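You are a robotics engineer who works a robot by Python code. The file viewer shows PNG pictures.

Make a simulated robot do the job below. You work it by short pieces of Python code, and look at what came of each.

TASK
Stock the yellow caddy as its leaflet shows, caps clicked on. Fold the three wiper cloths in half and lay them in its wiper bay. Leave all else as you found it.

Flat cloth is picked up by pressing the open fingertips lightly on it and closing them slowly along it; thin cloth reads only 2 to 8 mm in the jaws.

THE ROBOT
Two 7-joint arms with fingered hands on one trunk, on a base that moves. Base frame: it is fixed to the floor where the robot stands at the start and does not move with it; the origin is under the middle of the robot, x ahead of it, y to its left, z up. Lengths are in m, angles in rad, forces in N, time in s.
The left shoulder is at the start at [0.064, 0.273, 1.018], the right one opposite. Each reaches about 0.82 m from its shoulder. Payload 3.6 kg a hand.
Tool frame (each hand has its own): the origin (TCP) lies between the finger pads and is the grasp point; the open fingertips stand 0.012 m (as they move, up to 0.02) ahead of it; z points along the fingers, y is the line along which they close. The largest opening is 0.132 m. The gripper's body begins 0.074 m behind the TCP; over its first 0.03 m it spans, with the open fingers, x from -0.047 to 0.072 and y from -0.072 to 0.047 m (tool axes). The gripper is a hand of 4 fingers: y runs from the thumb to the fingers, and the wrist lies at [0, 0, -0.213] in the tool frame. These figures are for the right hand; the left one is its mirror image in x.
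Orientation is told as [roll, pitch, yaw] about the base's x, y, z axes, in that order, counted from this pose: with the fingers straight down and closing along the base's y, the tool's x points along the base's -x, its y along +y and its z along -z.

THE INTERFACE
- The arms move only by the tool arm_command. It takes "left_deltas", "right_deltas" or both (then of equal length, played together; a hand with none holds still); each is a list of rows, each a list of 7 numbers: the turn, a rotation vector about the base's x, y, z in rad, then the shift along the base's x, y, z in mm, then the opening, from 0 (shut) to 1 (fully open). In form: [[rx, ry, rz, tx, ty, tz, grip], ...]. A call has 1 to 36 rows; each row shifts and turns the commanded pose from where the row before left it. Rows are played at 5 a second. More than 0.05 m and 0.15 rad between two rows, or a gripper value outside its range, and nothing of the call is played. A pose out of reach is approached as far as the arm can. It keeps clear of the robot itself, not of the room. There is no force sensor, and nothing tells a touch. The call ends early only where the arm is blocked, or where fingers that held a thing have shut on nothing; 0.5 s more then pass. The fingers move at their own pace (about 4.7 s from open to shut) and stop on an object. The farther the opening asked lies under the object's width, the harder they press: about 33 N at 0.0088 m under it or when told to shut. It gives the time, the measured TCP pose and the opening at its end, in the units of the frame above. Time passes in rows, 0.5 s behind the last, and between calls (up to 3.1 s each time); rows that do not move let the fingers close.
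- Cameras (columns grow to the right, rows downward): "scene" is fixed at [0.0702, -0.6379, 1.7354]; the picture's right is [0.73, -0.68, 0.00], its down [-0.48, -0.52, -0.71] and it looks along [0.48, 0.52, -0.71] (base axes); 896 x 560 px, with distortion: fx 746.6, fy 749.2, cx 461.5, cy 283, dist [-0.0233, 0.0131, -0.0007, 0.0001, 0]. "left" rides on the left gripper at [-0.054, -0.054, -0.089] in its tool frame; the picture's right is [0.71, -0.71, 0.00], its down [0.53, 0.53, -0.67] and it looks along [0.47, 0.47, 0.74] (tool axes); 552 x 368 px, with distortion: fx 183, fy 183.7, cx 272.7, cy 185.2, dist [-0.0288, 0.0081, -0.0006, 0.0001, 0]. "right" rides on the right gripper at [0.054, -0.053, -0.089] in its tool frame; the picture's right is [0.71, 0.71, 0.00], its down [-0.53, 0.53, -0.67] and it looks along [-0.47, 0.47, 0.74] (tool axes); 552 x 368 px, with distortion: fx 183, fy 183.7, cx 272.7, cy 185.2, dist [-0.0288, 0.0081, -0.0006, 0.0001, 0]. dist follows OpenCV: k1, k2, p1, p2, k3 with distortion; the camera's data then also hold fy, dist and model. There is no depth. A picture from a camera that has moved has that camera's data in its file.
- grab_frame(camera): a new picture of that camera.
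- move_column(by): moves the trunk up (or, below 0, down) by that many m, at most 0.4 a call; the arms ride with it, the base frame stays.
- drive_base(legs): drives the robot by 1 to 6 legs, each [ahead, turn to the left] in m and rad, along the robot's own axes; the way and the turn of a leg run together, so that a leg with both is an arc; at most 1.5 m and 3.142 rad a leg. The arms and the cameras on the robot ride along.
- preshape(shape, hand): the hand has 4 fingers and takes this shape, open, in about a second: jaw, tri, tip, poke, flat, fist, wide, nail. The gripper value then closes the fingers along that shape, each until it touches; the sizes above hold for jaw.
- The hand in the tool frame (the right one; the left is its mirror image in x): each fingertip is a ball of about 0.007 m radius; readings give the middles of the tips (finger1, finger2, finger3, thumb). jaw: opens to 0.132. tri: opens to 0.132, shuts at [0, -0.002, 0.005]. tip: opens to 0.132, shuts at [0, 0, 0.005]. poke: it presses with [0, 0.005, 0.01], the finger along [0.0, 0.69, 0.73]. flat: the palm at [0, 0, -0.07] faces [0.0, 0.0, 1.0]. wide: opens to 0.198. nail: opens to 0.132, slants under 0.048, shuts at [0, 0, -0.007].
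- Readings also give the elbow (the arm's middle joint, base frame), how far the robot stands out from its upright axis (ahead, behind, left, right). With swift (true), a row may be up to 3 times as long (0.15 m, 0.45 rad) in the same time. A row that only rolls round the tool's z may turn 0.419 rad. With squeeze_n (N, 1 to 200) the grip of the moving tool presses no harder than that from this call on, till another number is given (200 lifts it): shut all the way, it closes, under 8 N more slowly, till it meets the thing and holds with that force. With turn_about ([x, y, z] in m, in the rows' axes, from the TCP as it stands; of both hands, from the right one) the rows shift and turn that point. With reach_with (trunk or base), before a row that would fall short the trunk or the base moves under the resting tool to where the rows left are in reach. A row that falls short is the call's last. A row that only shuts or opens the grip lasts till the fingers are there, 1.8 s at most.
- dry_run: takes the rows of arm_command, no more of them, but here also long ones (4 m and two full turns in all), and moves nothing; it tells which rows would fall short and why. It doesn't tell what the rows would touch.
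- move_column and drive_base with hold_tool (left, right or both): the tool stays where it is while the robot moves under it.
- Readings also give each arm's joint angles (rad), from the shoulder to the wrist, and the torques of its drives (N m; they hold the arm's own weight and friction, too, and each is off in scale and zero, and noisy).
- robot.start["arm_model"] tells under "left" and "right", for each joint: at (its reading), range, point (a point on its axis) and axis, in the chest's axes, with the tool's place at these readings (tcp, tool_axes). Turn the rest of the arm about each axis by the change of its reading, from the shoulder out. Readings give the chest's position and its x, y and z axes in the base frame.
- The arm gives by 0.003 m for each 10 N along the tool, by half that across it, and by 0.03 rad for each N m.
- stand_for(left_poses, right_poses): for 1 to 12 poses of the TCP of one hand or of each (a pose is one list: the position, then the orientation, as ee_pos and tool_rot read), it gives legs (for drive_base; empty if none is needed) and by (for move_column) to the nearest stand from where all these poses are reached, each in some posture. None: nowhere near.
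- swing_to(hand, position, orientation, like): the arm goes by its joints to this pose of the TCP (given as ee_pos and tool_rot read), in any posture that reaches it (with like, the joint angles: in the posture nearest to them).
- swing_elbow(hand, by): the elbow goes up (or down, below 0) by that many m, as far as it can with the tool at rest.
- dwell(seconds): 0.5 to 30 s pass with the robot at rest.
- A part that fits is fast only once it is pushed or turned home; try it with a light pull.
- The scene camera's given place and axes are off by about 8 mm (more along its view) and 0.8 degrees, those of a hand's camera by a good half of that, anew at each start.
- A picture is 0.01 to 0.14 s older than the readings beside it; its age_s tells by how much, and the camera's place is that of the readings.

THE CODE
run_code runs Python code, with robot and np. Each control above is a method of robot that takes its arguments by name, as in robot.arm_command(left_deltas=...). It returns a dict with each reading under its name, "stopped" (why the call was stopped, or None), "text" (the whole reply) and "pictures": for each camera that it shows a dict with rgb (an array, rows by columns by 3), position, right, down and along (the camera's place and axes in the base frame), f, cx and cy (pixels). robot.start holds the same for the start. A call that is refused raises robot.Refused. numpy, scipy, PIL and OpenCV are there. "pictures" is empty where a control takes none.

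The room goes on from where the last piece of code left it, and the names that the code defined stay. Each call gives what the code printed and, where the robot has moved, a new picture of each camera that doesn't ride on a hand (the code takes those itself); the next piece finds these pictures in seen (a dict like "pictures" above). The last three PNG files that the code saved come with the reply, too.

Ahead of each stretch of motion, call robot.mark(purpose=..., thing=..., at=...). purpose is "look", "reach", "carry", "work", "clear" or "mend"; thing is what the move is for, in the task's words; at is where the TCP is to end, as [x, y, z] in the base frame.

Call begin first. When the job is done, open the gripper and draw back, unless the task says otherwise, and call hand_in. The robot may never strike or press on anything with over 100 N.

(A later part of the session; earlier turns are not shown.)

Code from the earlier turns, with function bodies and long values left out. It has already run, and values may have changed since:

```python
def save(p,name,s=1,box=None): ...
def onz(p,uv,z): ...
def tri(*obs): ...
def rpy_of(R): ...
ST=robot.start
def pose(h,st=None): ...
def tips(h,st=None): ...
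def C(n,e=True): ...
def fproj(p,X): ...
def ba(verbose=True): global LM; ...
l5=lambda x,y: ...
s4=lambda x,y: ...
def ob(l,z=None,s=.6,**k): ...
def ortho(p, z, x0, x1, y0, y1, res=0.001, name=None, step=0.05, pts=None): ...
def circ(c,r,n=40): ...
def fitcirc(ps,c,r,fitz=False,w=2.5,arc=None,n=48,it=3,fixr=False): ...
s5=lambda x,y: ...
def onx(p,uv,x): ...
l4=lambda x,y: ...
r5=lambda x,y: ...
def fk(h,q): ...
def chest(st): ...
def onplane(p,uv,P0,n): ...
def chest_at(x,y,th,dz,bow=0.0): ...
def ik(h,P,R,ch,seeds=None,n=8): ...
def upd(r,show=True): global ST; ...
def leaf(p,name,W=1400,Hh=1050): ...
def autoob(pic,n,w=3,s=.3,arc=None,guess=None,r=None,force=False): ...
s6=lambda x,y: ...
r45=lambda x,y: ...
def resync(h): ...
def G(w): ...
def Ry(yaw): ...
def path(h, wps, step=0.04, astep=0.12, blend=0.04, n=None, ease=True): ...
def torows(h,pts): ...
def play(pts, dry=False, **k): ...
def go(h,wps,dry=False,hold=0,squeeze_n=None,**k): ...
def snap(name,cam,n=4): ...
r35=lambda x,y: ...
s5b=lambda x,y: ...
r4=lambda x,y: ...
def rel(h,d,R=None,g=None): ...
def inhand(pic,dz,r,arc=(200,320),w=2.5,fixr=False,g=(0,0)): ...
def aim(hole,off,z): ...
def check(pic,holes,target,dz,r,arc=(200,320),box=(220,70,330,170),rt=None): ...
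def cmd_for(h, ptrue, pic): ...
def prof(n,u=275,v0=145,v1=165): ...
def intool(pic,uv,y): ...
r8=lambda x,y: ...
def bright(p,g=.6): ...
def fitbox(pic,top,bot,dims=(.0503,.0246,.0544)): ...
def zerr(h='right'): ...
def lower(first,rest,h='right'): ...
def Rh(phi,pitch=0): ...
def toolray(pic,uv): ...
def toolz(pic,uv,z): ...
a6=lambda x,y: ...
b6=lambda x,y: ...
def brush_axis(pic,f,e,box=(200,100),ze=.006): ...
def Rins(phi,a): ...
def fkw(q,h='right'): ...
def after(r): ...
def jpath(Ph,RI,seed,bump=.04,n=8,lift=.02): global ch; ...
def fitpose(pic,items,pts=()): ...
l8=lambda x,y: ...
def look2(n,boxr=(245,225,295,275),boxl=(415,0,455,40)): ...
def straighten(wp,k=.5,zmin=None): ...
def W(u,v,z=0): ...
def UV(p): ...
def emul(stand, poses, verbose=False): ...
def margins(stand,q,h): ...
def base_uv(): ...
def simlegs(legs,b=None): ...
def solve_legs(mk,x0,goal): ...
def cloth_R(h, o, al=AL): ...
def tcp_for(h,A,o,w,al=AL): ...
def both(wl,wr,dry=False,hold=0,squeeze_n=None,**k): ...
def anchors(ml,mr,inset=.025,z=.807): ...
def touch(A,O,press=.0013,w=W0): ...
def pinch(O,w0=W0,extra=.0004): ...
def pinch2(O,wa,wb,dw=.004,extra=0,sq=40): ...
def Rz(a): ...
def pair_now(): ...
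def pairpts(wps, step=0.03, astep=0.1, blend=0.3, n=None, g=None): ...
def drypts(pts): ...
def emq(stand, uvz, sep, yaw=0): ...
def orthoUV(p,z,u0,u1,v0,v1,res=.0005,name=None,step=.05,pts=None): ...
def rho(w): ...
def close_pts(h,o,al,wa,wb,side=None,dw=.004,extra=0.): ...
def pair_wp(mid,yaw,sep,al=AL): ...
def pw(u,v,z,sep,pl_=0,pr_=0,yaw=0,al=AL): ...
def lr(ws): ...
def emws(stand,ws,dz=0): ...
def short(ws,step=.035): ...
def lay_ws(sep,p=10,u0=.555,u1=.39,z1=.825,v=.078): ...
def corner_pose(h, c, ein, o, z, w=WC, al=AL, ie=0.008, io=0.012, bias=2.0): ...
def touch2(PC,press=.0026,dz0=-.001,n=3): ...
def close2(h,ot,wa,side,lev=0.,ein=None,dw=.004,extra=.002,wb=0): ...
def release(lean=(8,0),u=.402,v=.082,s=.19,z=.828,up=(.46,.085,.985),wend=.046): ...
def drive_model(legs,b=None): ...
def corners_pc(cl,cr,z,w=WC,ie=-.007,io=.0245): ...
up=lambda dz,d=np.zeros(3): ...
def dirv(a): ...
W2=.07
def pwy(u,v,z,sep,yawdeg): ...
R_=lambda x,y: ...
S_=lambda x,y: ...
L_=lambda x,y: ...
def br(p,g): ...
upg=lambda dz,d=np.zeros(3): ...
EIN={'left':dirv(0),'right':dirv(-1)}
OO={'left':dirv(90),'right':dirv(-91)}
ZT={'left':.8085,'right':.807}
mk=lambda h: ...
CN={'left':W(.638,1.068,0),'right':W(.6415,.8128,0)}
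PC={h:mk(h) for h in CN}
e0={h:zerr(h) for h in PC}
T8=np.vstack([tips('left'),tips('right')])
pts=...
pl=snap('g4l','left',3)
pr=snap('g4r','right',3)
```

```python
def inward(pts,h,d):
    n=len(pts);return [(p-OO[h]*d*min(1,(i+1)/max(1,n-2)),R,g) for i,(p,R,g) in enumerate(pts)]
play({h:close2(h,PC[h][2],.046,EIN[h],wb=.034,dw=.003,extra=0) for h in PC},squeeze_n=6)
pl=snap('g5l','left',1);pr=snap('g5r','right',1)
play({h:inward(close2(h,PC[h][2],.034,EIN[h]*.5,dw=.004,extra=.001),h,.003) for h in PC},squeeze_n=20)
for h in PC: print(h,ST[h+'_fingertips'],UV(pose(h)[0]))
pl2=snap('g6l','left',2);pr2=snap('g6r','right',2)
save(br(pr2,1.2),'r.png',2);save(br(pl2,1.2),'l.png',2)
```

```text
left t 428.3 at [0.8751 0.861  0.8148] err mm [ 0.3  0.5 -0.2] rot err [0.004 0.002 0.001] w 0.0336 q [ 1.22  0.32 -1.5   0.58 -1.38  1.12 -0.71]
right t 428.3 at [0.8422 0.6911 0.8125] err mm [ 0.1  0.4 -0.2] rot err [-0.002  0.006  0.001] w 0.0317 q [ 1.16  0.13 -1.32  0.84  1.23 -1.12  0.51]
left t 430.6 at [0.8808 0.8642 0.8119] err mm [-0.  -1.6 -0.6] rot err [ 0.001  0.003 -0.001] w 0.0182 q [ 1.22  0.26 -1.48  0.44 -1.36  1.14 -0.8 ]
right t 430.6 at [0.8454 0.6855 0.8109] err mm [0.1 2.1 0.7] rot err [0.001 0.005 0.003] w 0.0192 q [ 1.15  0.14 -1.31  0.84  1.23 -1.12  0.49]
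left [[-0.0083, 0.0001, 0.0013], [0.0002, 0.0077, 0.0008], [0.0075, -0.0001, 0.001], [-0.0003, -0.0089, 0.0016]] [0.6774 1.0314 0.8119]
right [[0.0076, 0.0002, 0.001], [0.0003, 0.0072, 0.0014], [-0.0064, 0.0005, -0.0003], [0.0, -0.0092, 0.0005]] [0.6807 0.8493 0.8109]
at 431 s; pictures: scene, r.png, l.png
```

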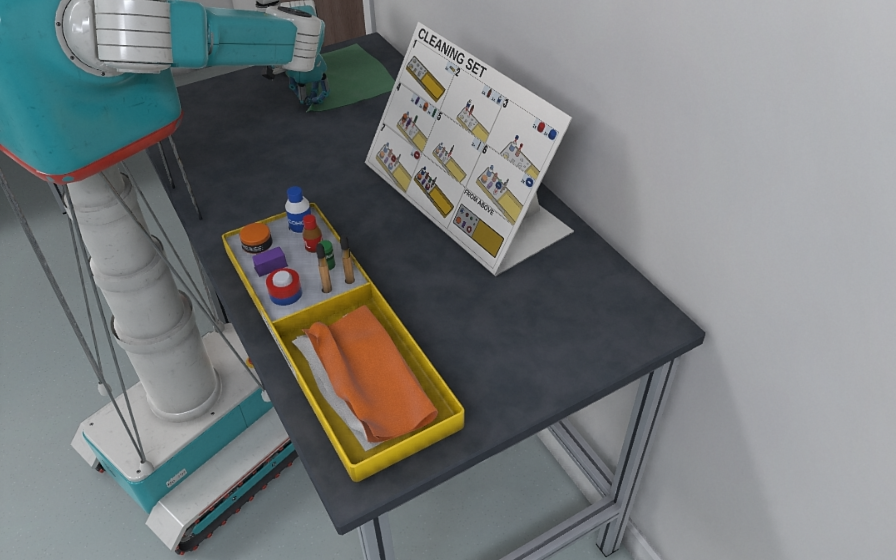

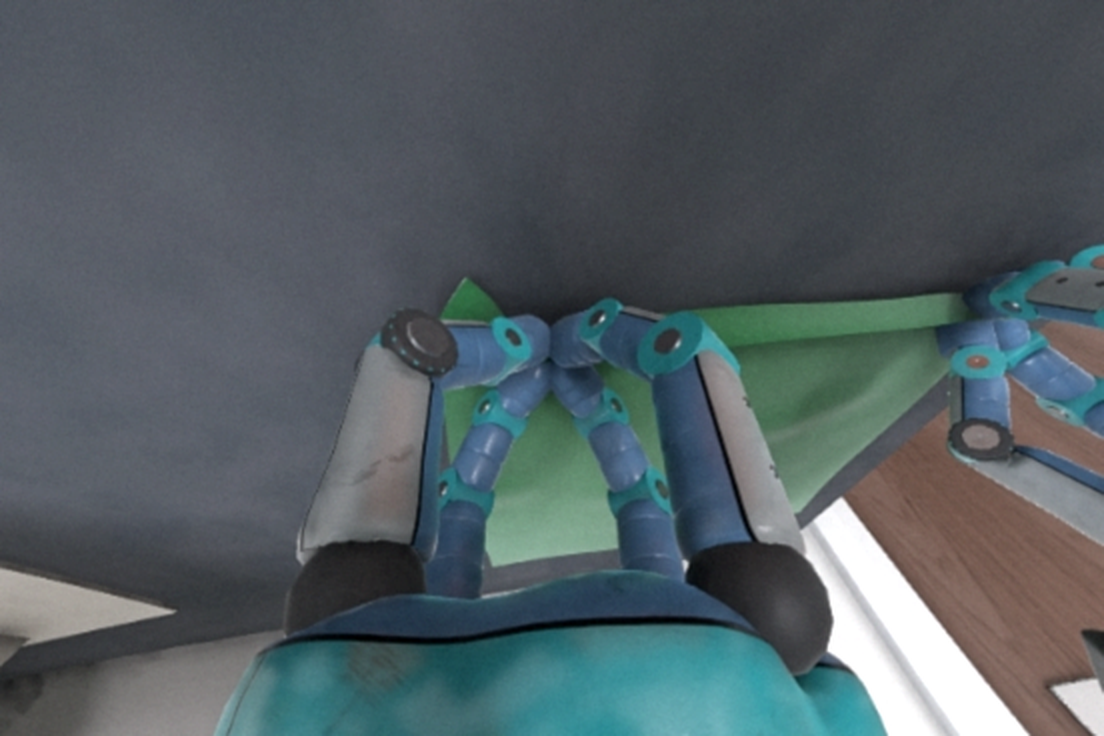

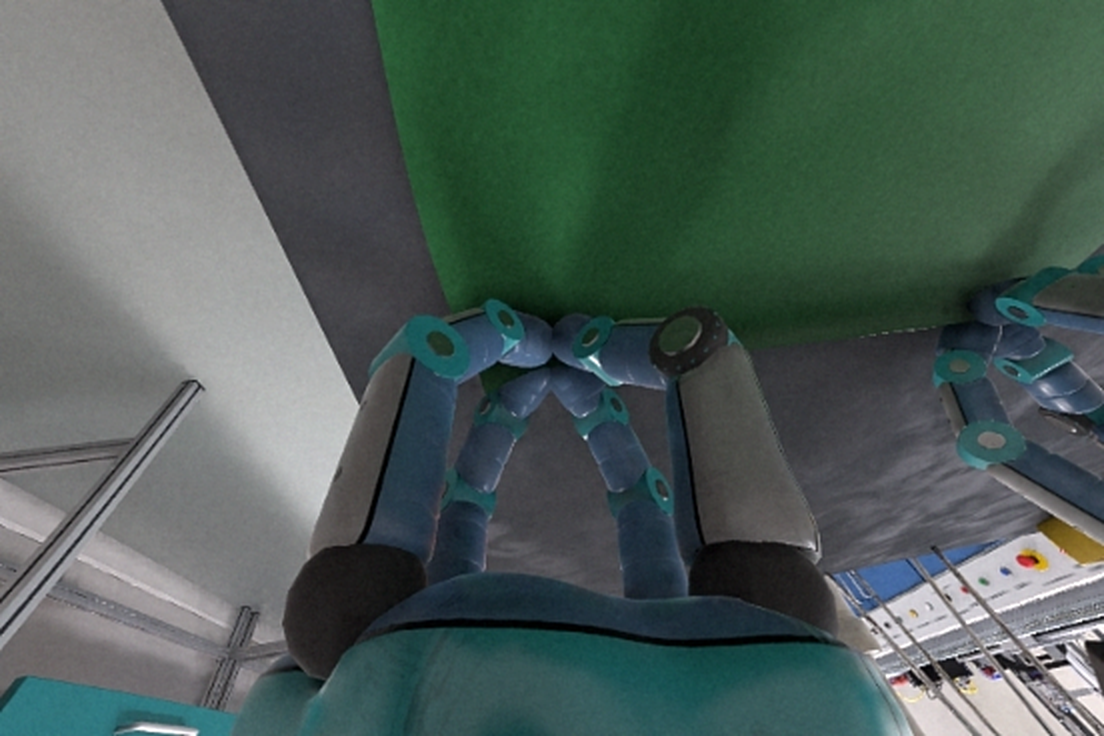

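```python
s=.175
ws=[pwy(.678,.94,.85,s,0),pwy(.665,.935,.99,s,0),pwy(.63,.90,1.09,s,15),pwy(.58,.825,1.175,s,48)]
res=short(ws,.028);print(res)
for legs in([[-.235,0],[0,-1.03],[.26,0]],[[-.25,0],[0,-1.03],[.275,0]]): print(legs,drive_model(legs))
if res[1][0].startswith('every'):
    robot.mark(purpose='carry',thing='green wiper cloth',at=ws[-1][1][0].tolist())
    both(*lr(ws),step=.026,blend=.025,astep=.09)
    print(ST['left_fingertips'],ST['right_fingertips'],ST['right_elbow'])
    pl=snap('g7l','left',1);pr=snap('g7r','right',1);save(pr,'r.png',2);save(pl,'l.png',2)
```

```text
(18, ['every row is in reach'])
[[-0.235, 0], [0, -1.03], [0.26, 0]] [  0.186    0.4796 -39.7173]
[[-0.25, 0], [0, -1.03], [0.275, 0]] [  0.1834   0.4651 -39.7173]
left t 435.0 at [0.6911 0.7539 1.1742] err mm [ 0.4 -0.3 -0.8] rot err [-0.002  0.003  0.002] w 0.0163 q [ 1.9   0.88 -1.4   1.96 -1.19  1.35  1.17]
right t 435.0 at [0.7938 0.6123 1.1748] err mm [ 0.8  0.2 -0.2] rot err [ 0.     0.    -0.001] w 0.0189 q [ 1.6   0.64 -1.02  1.47  1.77 -1.76 -0.08]
[[-0.0091, -0.0008, 0.0026], [0.0003, 0.0071, 0.0011], [0.0075, -0.0001, 0.001], [-0.0003, -0.0089, 0.0016]] [[0.0076, 0.0002, 0.001], [0.0003, 0.0072, 0.0014], [-0.0064, 0.0005, -0.0003], [0.0, -0.0092, 0.0005]] [0.7089, 0.329, 1.3051]
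at 435 s; pictures: scene, r.png, l.png
```

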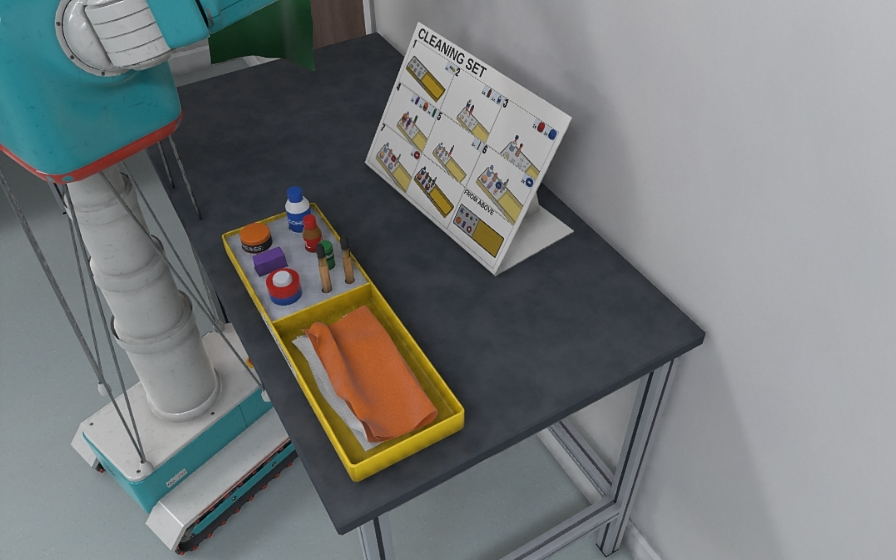

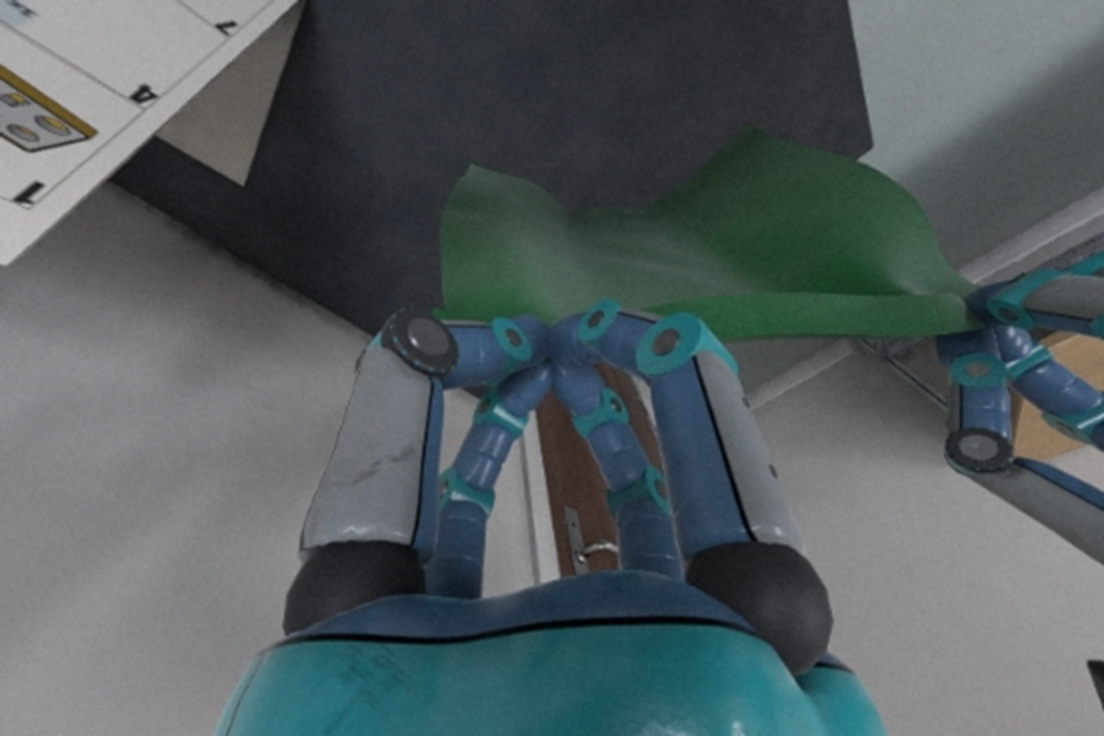

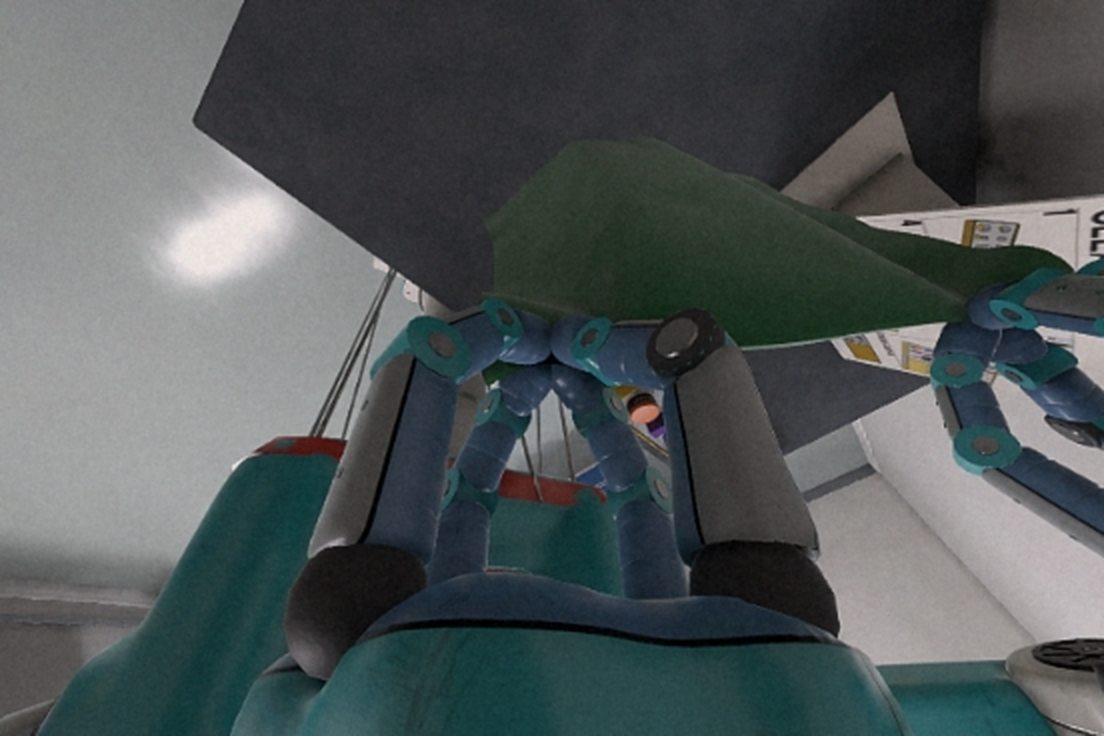

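```python
print(base_uv())
for h in ['left','right']:
    print(h, pose(h))
ps=snap('g_pre','scene',2)
save(ps,'s.png')
```

```text
[ 0.1838  0.6847 19.2974]
left (array([0.6911, 0.7539, 1.1742]), array([[-0.1622, -0.9836,  0.0782],
       [-0.9816,  0.1528, -0.1147],
       [ 0.1008, -0.0954, -0.9903]]))
right (array([0.7938, 0.6123, 1.1748]), array([[-0.9827,  0.1662, -0.0816],
       [ 0.1566,  0.9812,  0.1131],
       [ 0.0988,  0.0984, -0.9902]]))
at 439 s; pictures: s.png
```

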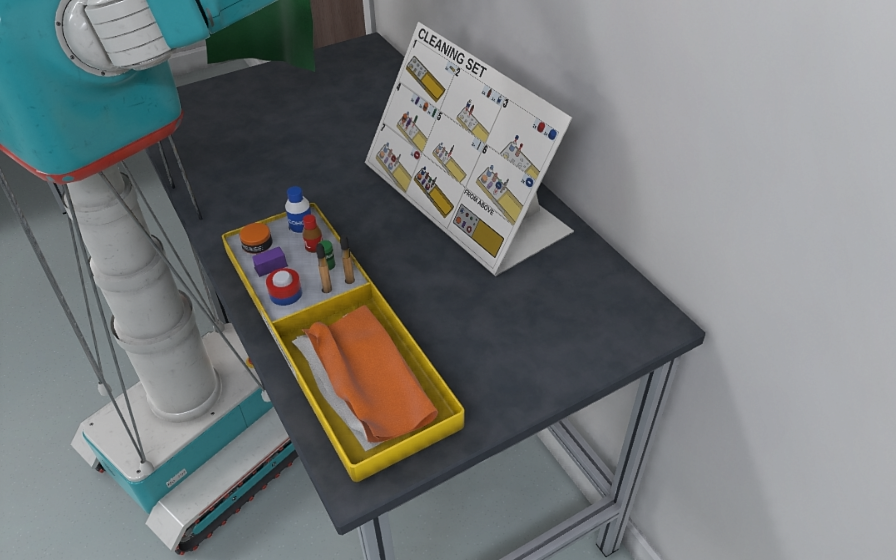

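```python
legs=[[-.235,0],[0,-1.03],[.26,0]]
print(drive_model(legs))
robot.mark(purpose='carry',thing='green wiper cloth',at=[float(x) for x in W(.385,.08,1.09)])
r=robot.drive_base(legs=legs);after(r)
print(base_uv())
for h in('left','right'): print(h,UV(pose(h)[0]),pose(h)[0][2], r.get(h+'_gripper_width'))
print(r['text'][:1500])
```

```text
[  0.186    0.4796 -39.7173]
stopped None [0.276, 0.4134, -0.949] [0.2753, 0.4097, 1.2404]
left [0.5569, 0.1506, 1.1746] [-0.096, 0.102, 0.335] [1.904, 0.878, -1.396, 1.957, -1.19, 1.356, 1.175]
right [0.4824, -0.0073, 1.1752] [0.098, 0.1, -1.22] [1.597, 0.637, -1.018, 1.47, 1.773, -1.766, -0.082]
[  0.182    0.4625 -42.1237]
left [0.5123 0.2653 1.1746] 1.1746 0.0157
right [0.473  0.0952 1.1752] 1.1752 0.0179
t: 445.6
left_ee_pos: [0.5569, 0.1506, 1.1746]
left_tool_rot: [-0.096, 0.102, 0.335]
left_gripper_width: 0.0157
left_shape: jaw
left_fingertips: [[-0.0091, -0.0008, 0.0026], [0.0003, 0.0071, 0.0011], [0.0063, 0.0002, 0.0011], [-0.0003, -0.0089, 0.0016]]
left_joint angles: [1.904, 0.878, -1.396, 1.957, -1.19, 1.356, 1.175]
left_joint torques: [11.74, 2.95, 4.65, -2.67, 0.09, 0.04, -0.05]
left_elbow: [0.7641, 0.3921, 1.3989]
right_ee_pos: [0.4824, -0.0073, 1.1752]
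right_tool_rot: [0.098, 0.1, -1.22]
right_gripper_width: 0.0179
right_shape: jaw
right_fingertips: [[0.0076, 0.0002, 0.001], [0.0003, 0.0072, 0.0014], [-0.0064, 0.0005, -0.0003], [0.0, -0.0073, 0.0008]]
right_joint angles: [1.597, 0.637, -1.018, 1.47, 1.773, -1.766, -0.082]
right_joint torques: [14.62, 5.21, 5.86, -0.87, 0.07, -0.05, -0.01]
right_elbow: [0.194, -0.0689, 1.3052]
trunk travel left (down, up): [-0.517, 0.158]
robot x, y, heading: [0.276, 0.4134, -0.949]
stands out: [0.52, 0.26, 0.44, 0.41]
chest position: [0.2753, 0.4097, 1.2404]
chest axes: [[0.5841, -0.8116, -0.0084], [0.8116, 0.5842, 0.0], [0.0049, -0.0068, 1.0]]
at 446 s; pictures: scene
```

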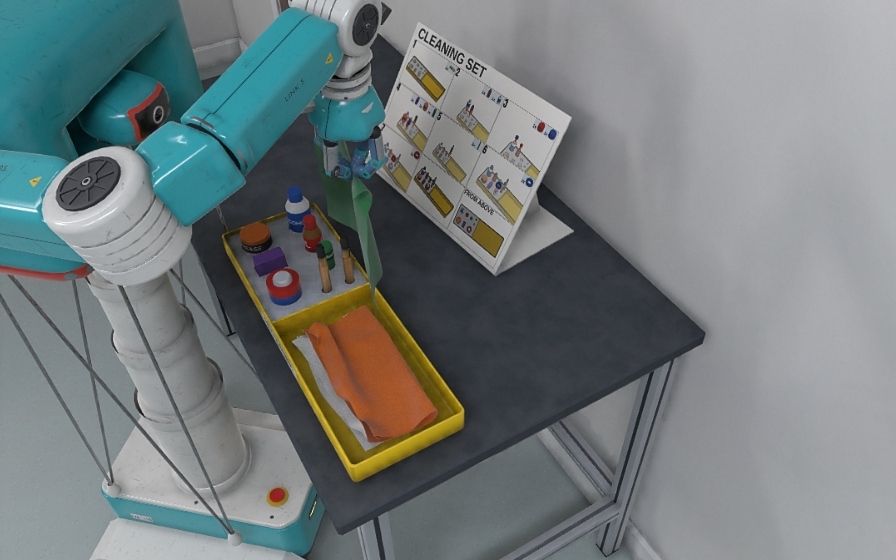

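```python
s=.175
print(short([pw(.43,.085,1.172,s,4,0),pw(.385,.08,1.09,s,12,0)],.022))
u0=.375;vv=.077;zt=1.035
ws=[pw(.43,.085,1.172,s,4,0),pw(.385,.08,1.09,s,12,0),pw(u0,vv,zt,s,13,0),pw(u0+.027,vv,zt-.018,s,10,-1),pw(u0+.079,vv,zt-.065,s,5,-5),pw(u0+.131,vv,zt-.123,s,0,-11),pw(.47,vv,.918,s,3,-7),pw(.435,vv,.895,s,6,-3),pw(.405,vv,.865,s,8,0),pw(.397,vv,.844,s,9,0)]
print(short(ws,.035))
```

```text
(11, ['every row is in reach'])
(18, ['every row is in reach'])
at 448 s; pictures: scene
```

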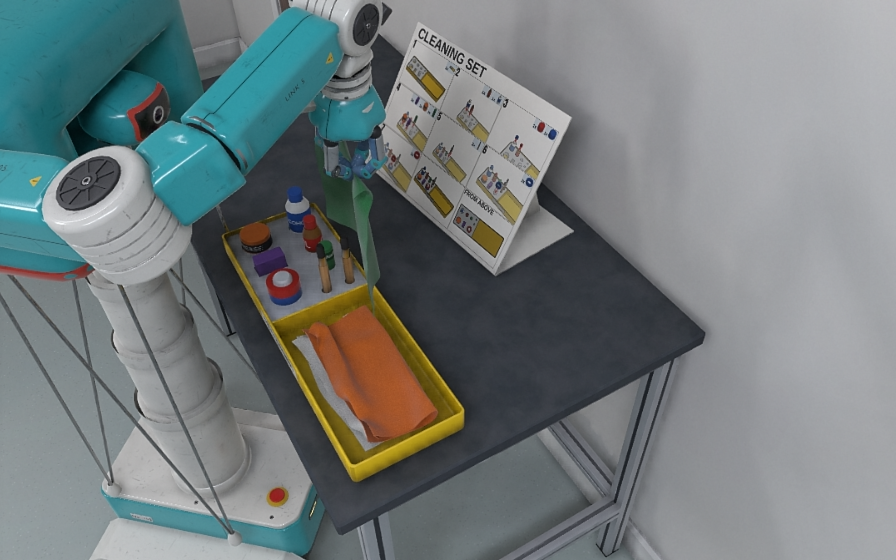

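```python
robot.mark(purpose='carry',thing='green wiper cloth',at=[float(x) for x in W(.385,.08,1.09)])
both(*lr([pw(.43,.085,1.172,s,4,0),pw(.385,.08,1.09,s,12,0)]),step=.022,blend=.02)
print(base_uv(),ST['left_gripper_width'],ST['right_gripper_width'])
for h in('left','right'): print(h,UV(pose(h)[0]))
ps=snap('g_h_s','scene',4);pl=snap('g_h_l','left',4);pr=snap('g_h_r','right',4)
save(ps,'s.png',3,(240,170,500,490));save(pl,'l.png',2);save(pr,'r.png',2)
```

```text
left t 450.2 at [0.4114 0.0818 1.0896] err mm [-0.4 -0.2 -0.4] rot err [-0.001 -0.001 -0.002] w 0.015 q [ 1.85  0.41 -1.47  1.69 -1.25  1.12  1.55]
right t 450.2 at [ 0.3747 -0.0886  1.0896] err mm [ 0.1  0.4 -0.4] rot err [-0.002 -0.001 -0.004] w 0.0179 q [ 1.35  0.96 -1.06  1.67  1.73 -1.67 -0.52]
[  0.182    0.4625 -42.1237] 0.015 0.0179
left [0.3847 0.1672 1.0896]
right [ 0.385  -0.0071  1.0896]
at 452 s; pictures: scene, s.png, l.png, r.png
```

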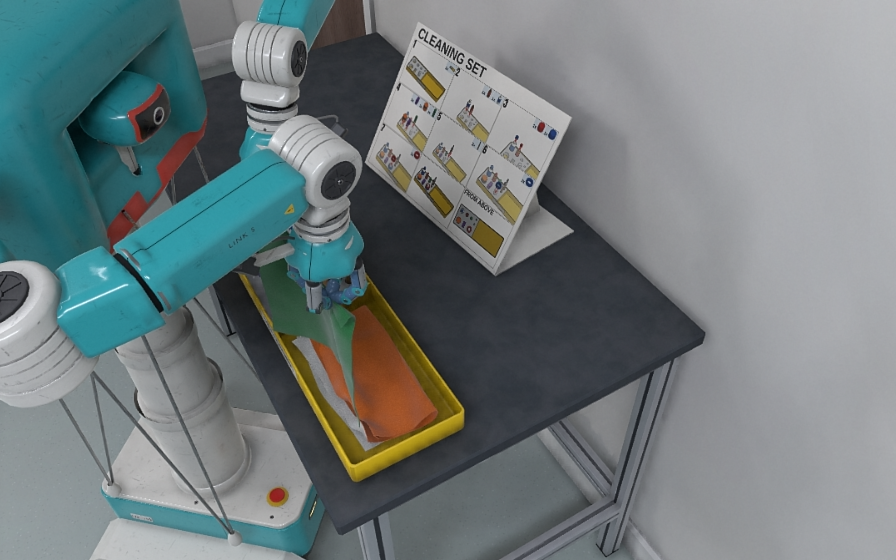

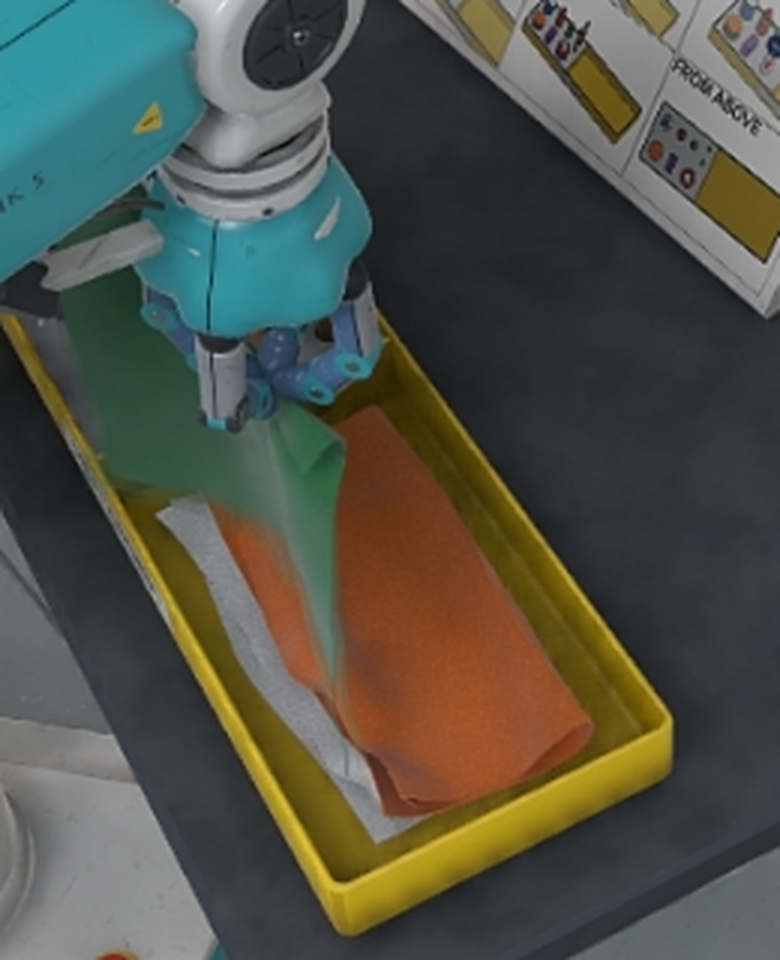

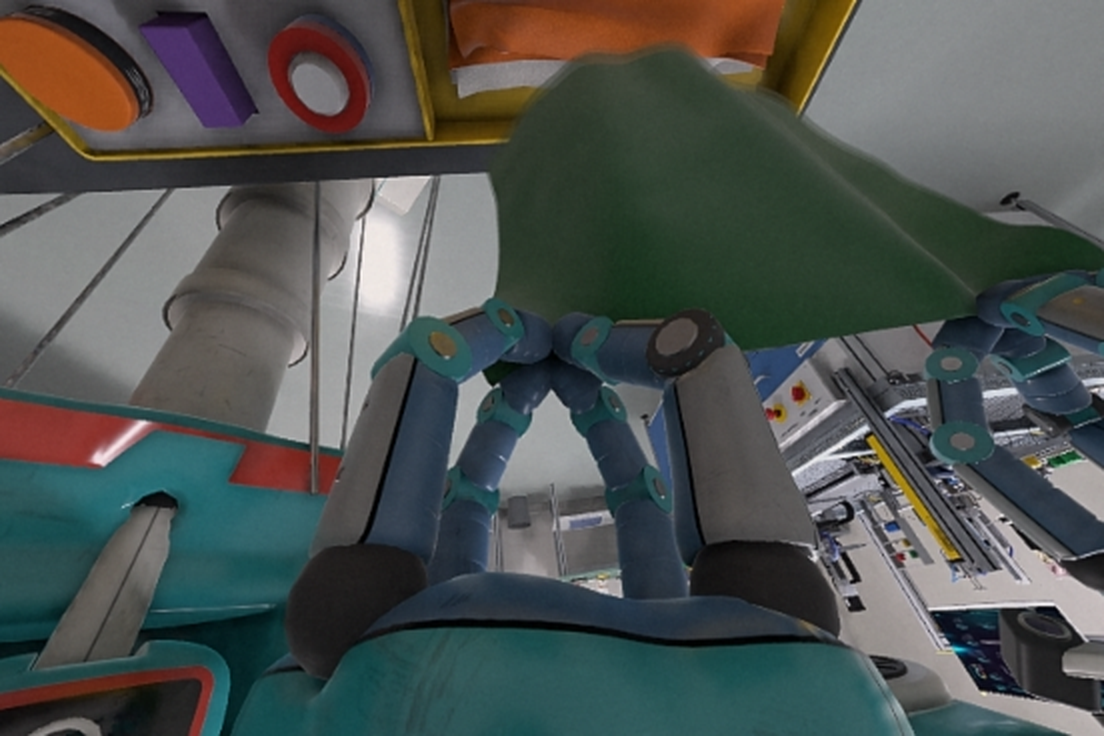

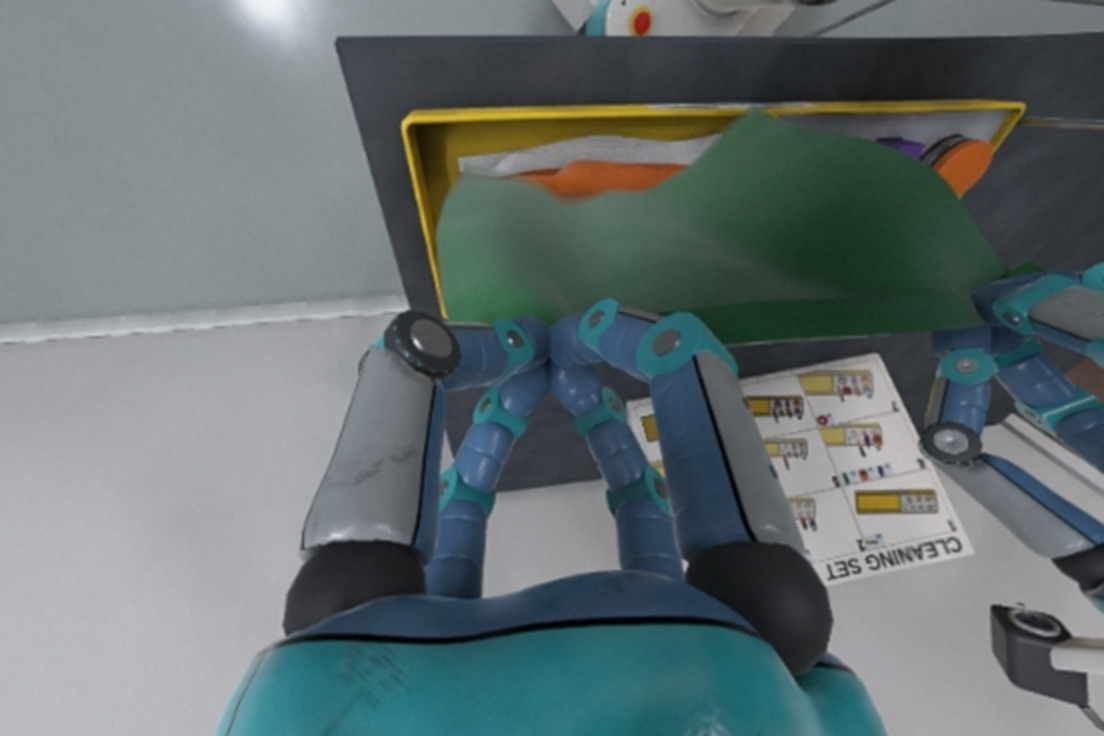

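```python
ps=snap('g_h_s','scene',2);pl=snap('g_h_l','left',2);pr=snap('g_h_r','right',2)
save(br(ps,1.4),'s.png',3,(240,170,500,490));save(br(pl,1.4),'l.png',2);save(br(pr,1.3),'r.png',2)
print(ST['t'],ST['left_gripper_width'],ST['right_gripper_width'])
```

```text
450.2 0.015 0.0179
at 453 s; pictures: s.png, l.png, r.png
```

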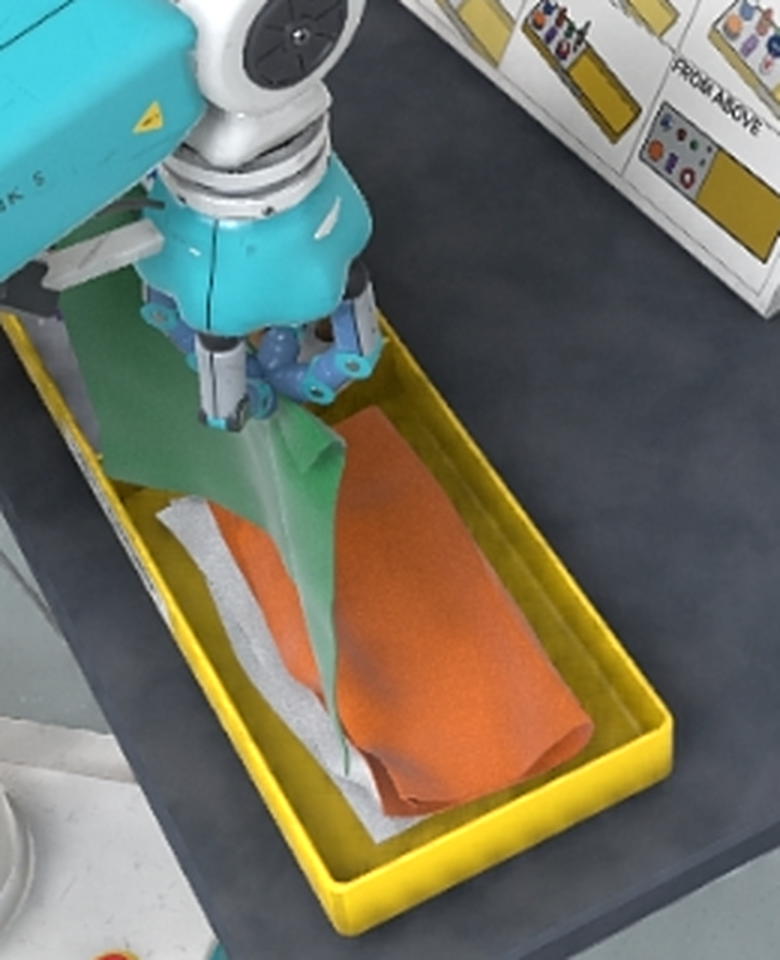

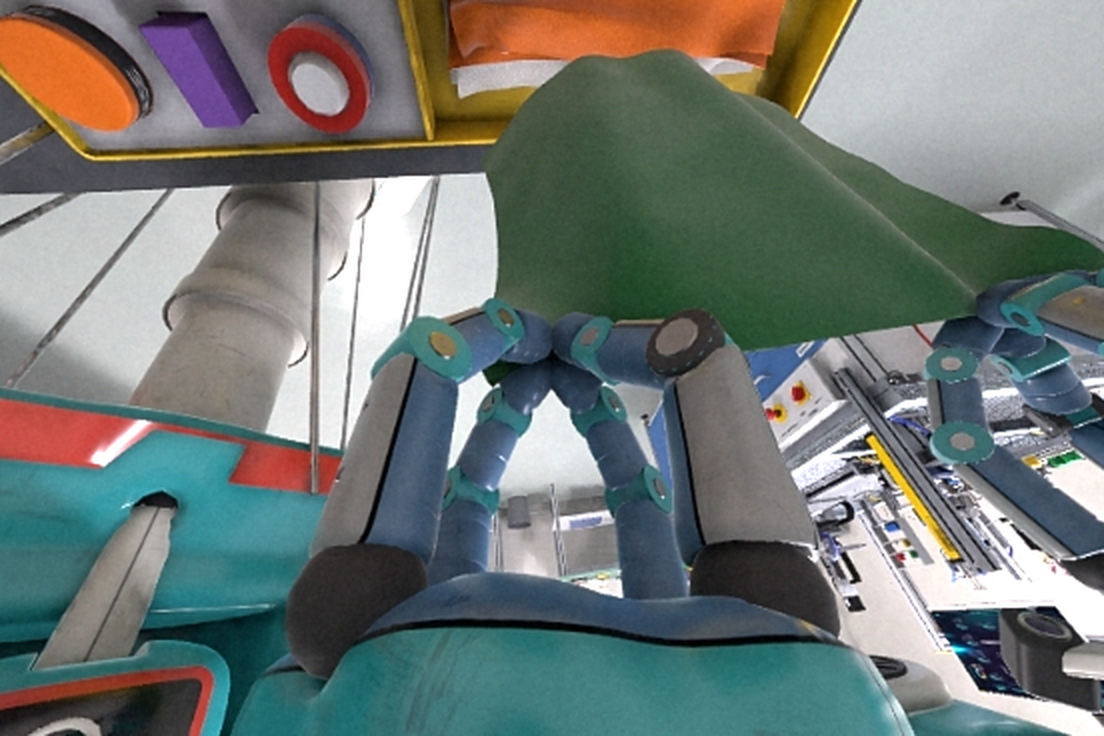

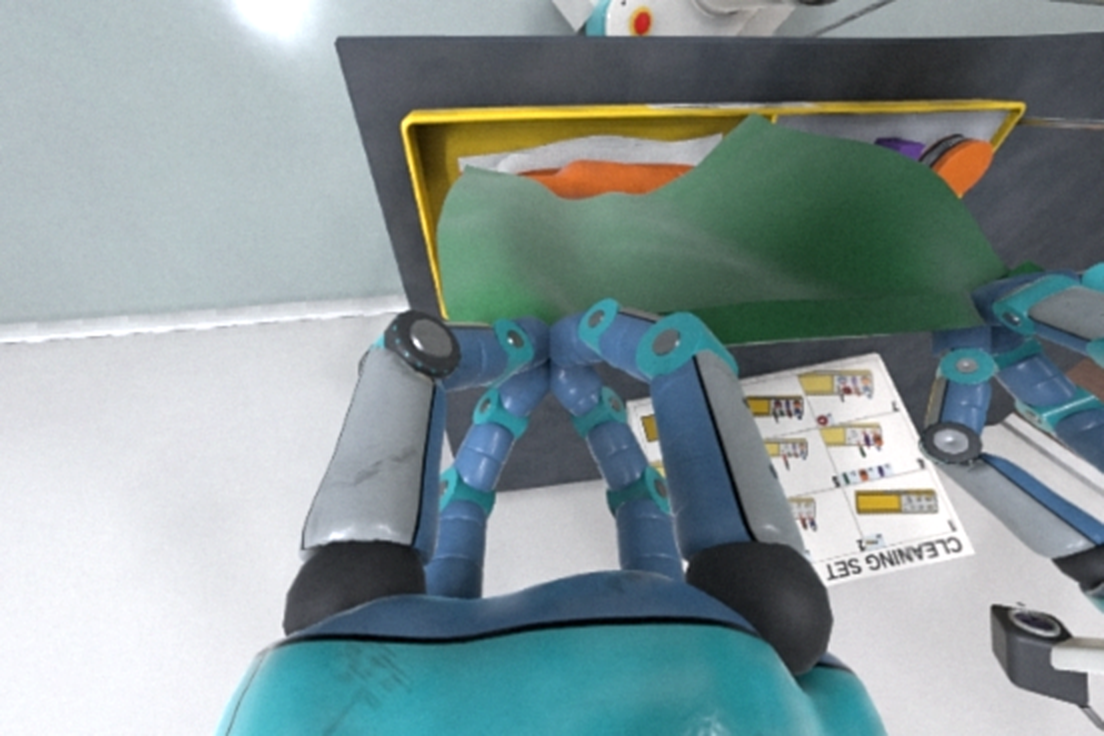

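```python
S=lambda x,y:(x/3+240,y/3+170)
H=lambda x,y:(x/2,y/2)
for nm,obs in [('BL',[(ps,S(105,475)),(pr,H(752,114)),(pl,H(485,165))]),('BL2',[(pr,H(752,114)),(pl,H(485,165))]),('BR',[(ps,S(347,775)),(pr,H(466,166))]),('BR2',[(ps,S(347,775)),(pr,H(466,166)),(pl,H(780,103))]),('midL',[(pr,H(665,190)),(pl,H(590,57))]),('mid2',[(pr,H(570,199)),(pl,H(670,50))])]:
    X,e=tri(*obs);print(nm,UV(X),e)
print('rim corner R front',UV(onz(pr,H(408,118),.841)),UV(onz(ps,S(342,890),.841)))
print('rim front at divider',UV(onz(pr,H(775,105),.841)),UV(onz(pl,H(431,141),.841)))
print('white front-right corner',UV(onz(pr,H(459,158),.81)),UV(onz(ps,S(378,843),.81)))
print('white front-left corner',UV(onz(pl,H(458,97),.81)),UV(onz(ps,S(158,515),.81)))
```

```text
BL [0.3486 0.1817 0.8734] [0.0017, 0.003, 0.0013]
BL2 [0.3488 0.1815 0.8717] [0.0021, 0.0021]
BR [ 0.3789 -0.0372  0.8647] [0.0009, 0.0009]
BR2 [ 0.3795 -0.0388  0.8673] [0.002, 0.0017, 0.0028]
midL [0.4057 0.1152 0.8772] [0.0071, 0.0071]
mid2 [0.4104 0.0476 0.8517] [0.0017, 0.0017]
rim corner R front [ 0.3513 -0.0763  0.841 ] [ 0.3544 -0.076   0.841 ]
rim front at divider [0.3483 0.218  0.841 ] [0.3532 0.2227 0.841 ]
white front-right corner [ 0.3857 -0.0453  0.81  ] [ 0.385  -0.0433  0.81  ]
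white front-left corner [0.3723 0.1989 0.81  ] [0.3726 0.2007 0.81  ]
at 453 s; pictures: none, as the robot has not moved
```

```python
vv=.078
ws1=[pw(.369,vv,1.062,s,15,0),pw(.371,vv,1.043,s,15,0),pw(.402,vv,1.030,s,11,-1),pw(.437,vv,1.010,s,7,-3),pw(.468,vv,.982,s,4,-6)]
print(short(ws1,.012))
```

```text
(15, ['every row is in reach'])
at 453 s; pictures: scene
```

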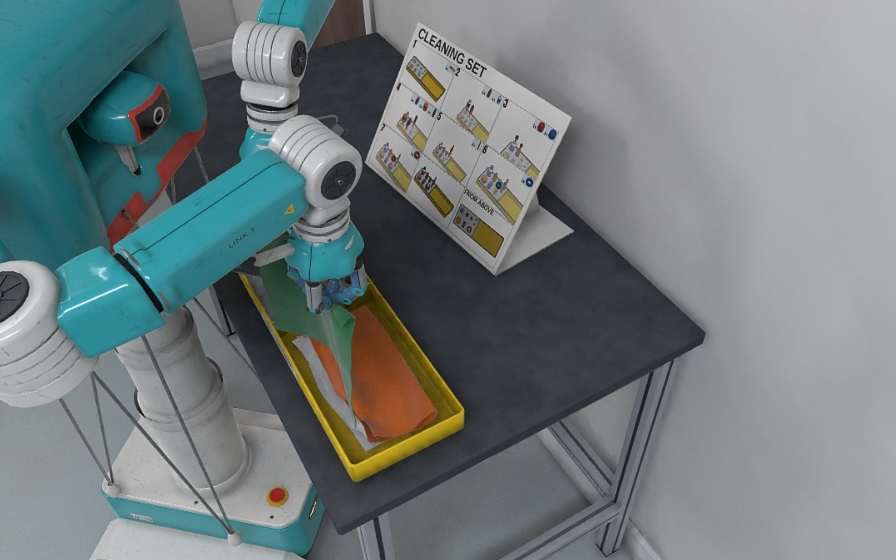

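```python
robot.mark(purpose='work',thing='green wiper cloth (lay in wiper bay and fold)',at=[float(x) for x in W(.468,vv,.982)])
both(*lr(ws1),step=.012,blend=.01)
ps=snap('g_1_s','scene',2);pl=snap('g_1_l','left',2);pr=snap('g_1_r','right',2)
save(br(ps,1.4),'s.png',3,(240,190,520,490));save(br(pl,1.4),'l.png',2);save(br(pr,1.3),'r.png',2)
```

```text
left t 456.3 at [0.493  0.0624 0.9817] err mm [ 0.5 -0.  -0.3] rot err [-0.002 -0.001  0.004] w 0.015 q [ 1.7   0.41 -1.67  1.62 -1.47  1.03  1.47]
right t 456.3 at [ 0.4553 -0.109   0.9816] err mm [-0.  -0.4 -0.4] rot err [-0.001  0.001 -0.005] w 0.017 q [ 1.25  0.71 -1.15  1.37  1.53 -1.43 -0.65]
at 457 s; pictures: scene, s.png, l.png, r.png
```

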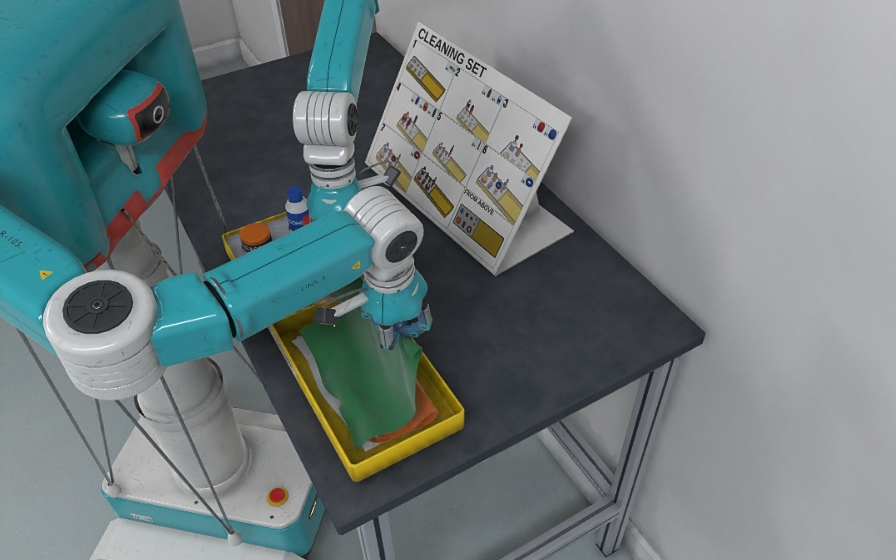

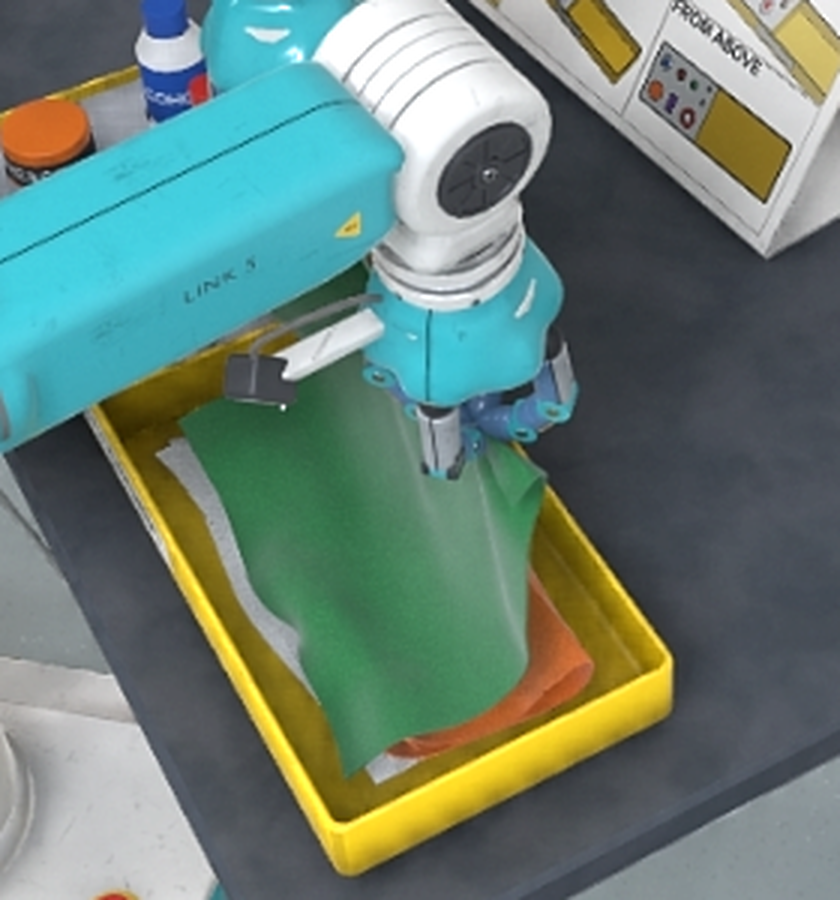

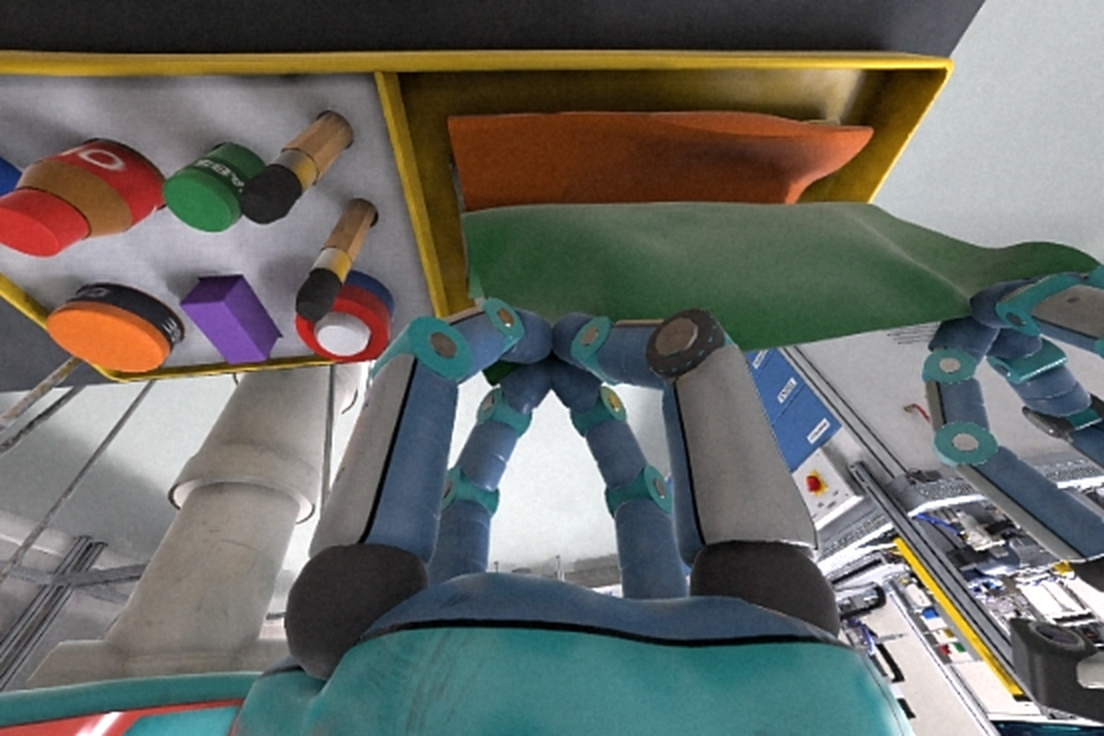

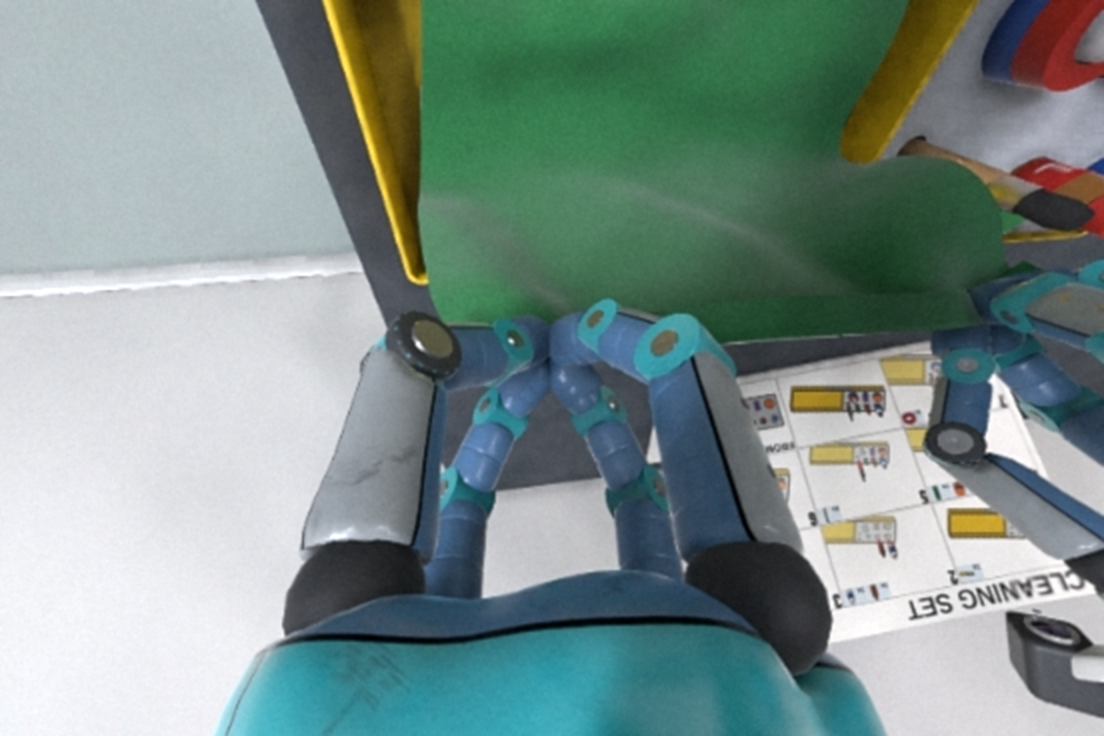

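```python
S=lambda x,y:(x/3+240,y/3+190)
for z in(.812,.82,.828):
    print(z,UV(onz(ps,S(178,421),z)),UV(onz(ps,S(250,580),z)),UV(onz(ps,S(300,660),z)),UV(onz(ps,S(346,779),z)))
orthoUV(br(ps,1.4),.82,.33,.56,-.10,.26,.0004,'s.png')
for h in('left','right'): print(h,UV(pose(h)[0]))
X,e=tri((pr,H(470,300)),(ps,S(545,478)));print(UV(X),e)
```

```text
0.812 [0.3907 0.2159 0.812 ] [0.3809 0.0967 0.812 ] [0.3823 0.0386 0.812 ] [ 0.3726 -0.0347  0.812 ]
0.82 [0.3891 0.2087 0.82  ] [0.3794 0.0905 0.82  ] [0.3807 0.0329 0.82  ] [ 0.3711 -0.0397  0.82  ]
0.828 [0.3875 0.2015 0.828 ] [0.3779 0.0844 0.828 ] [0.3792 0.0273 0.828 ] [ 0.3697 -0.0448  0.828 ]
left [0.4685 0.1656 0.9817]
right [ 0.4681 -0.0099  0.9816]
[ 0.4817 -0.0315  0.9462] [0.0117, 0.0117]
at 457 s; pictures: s.png
```

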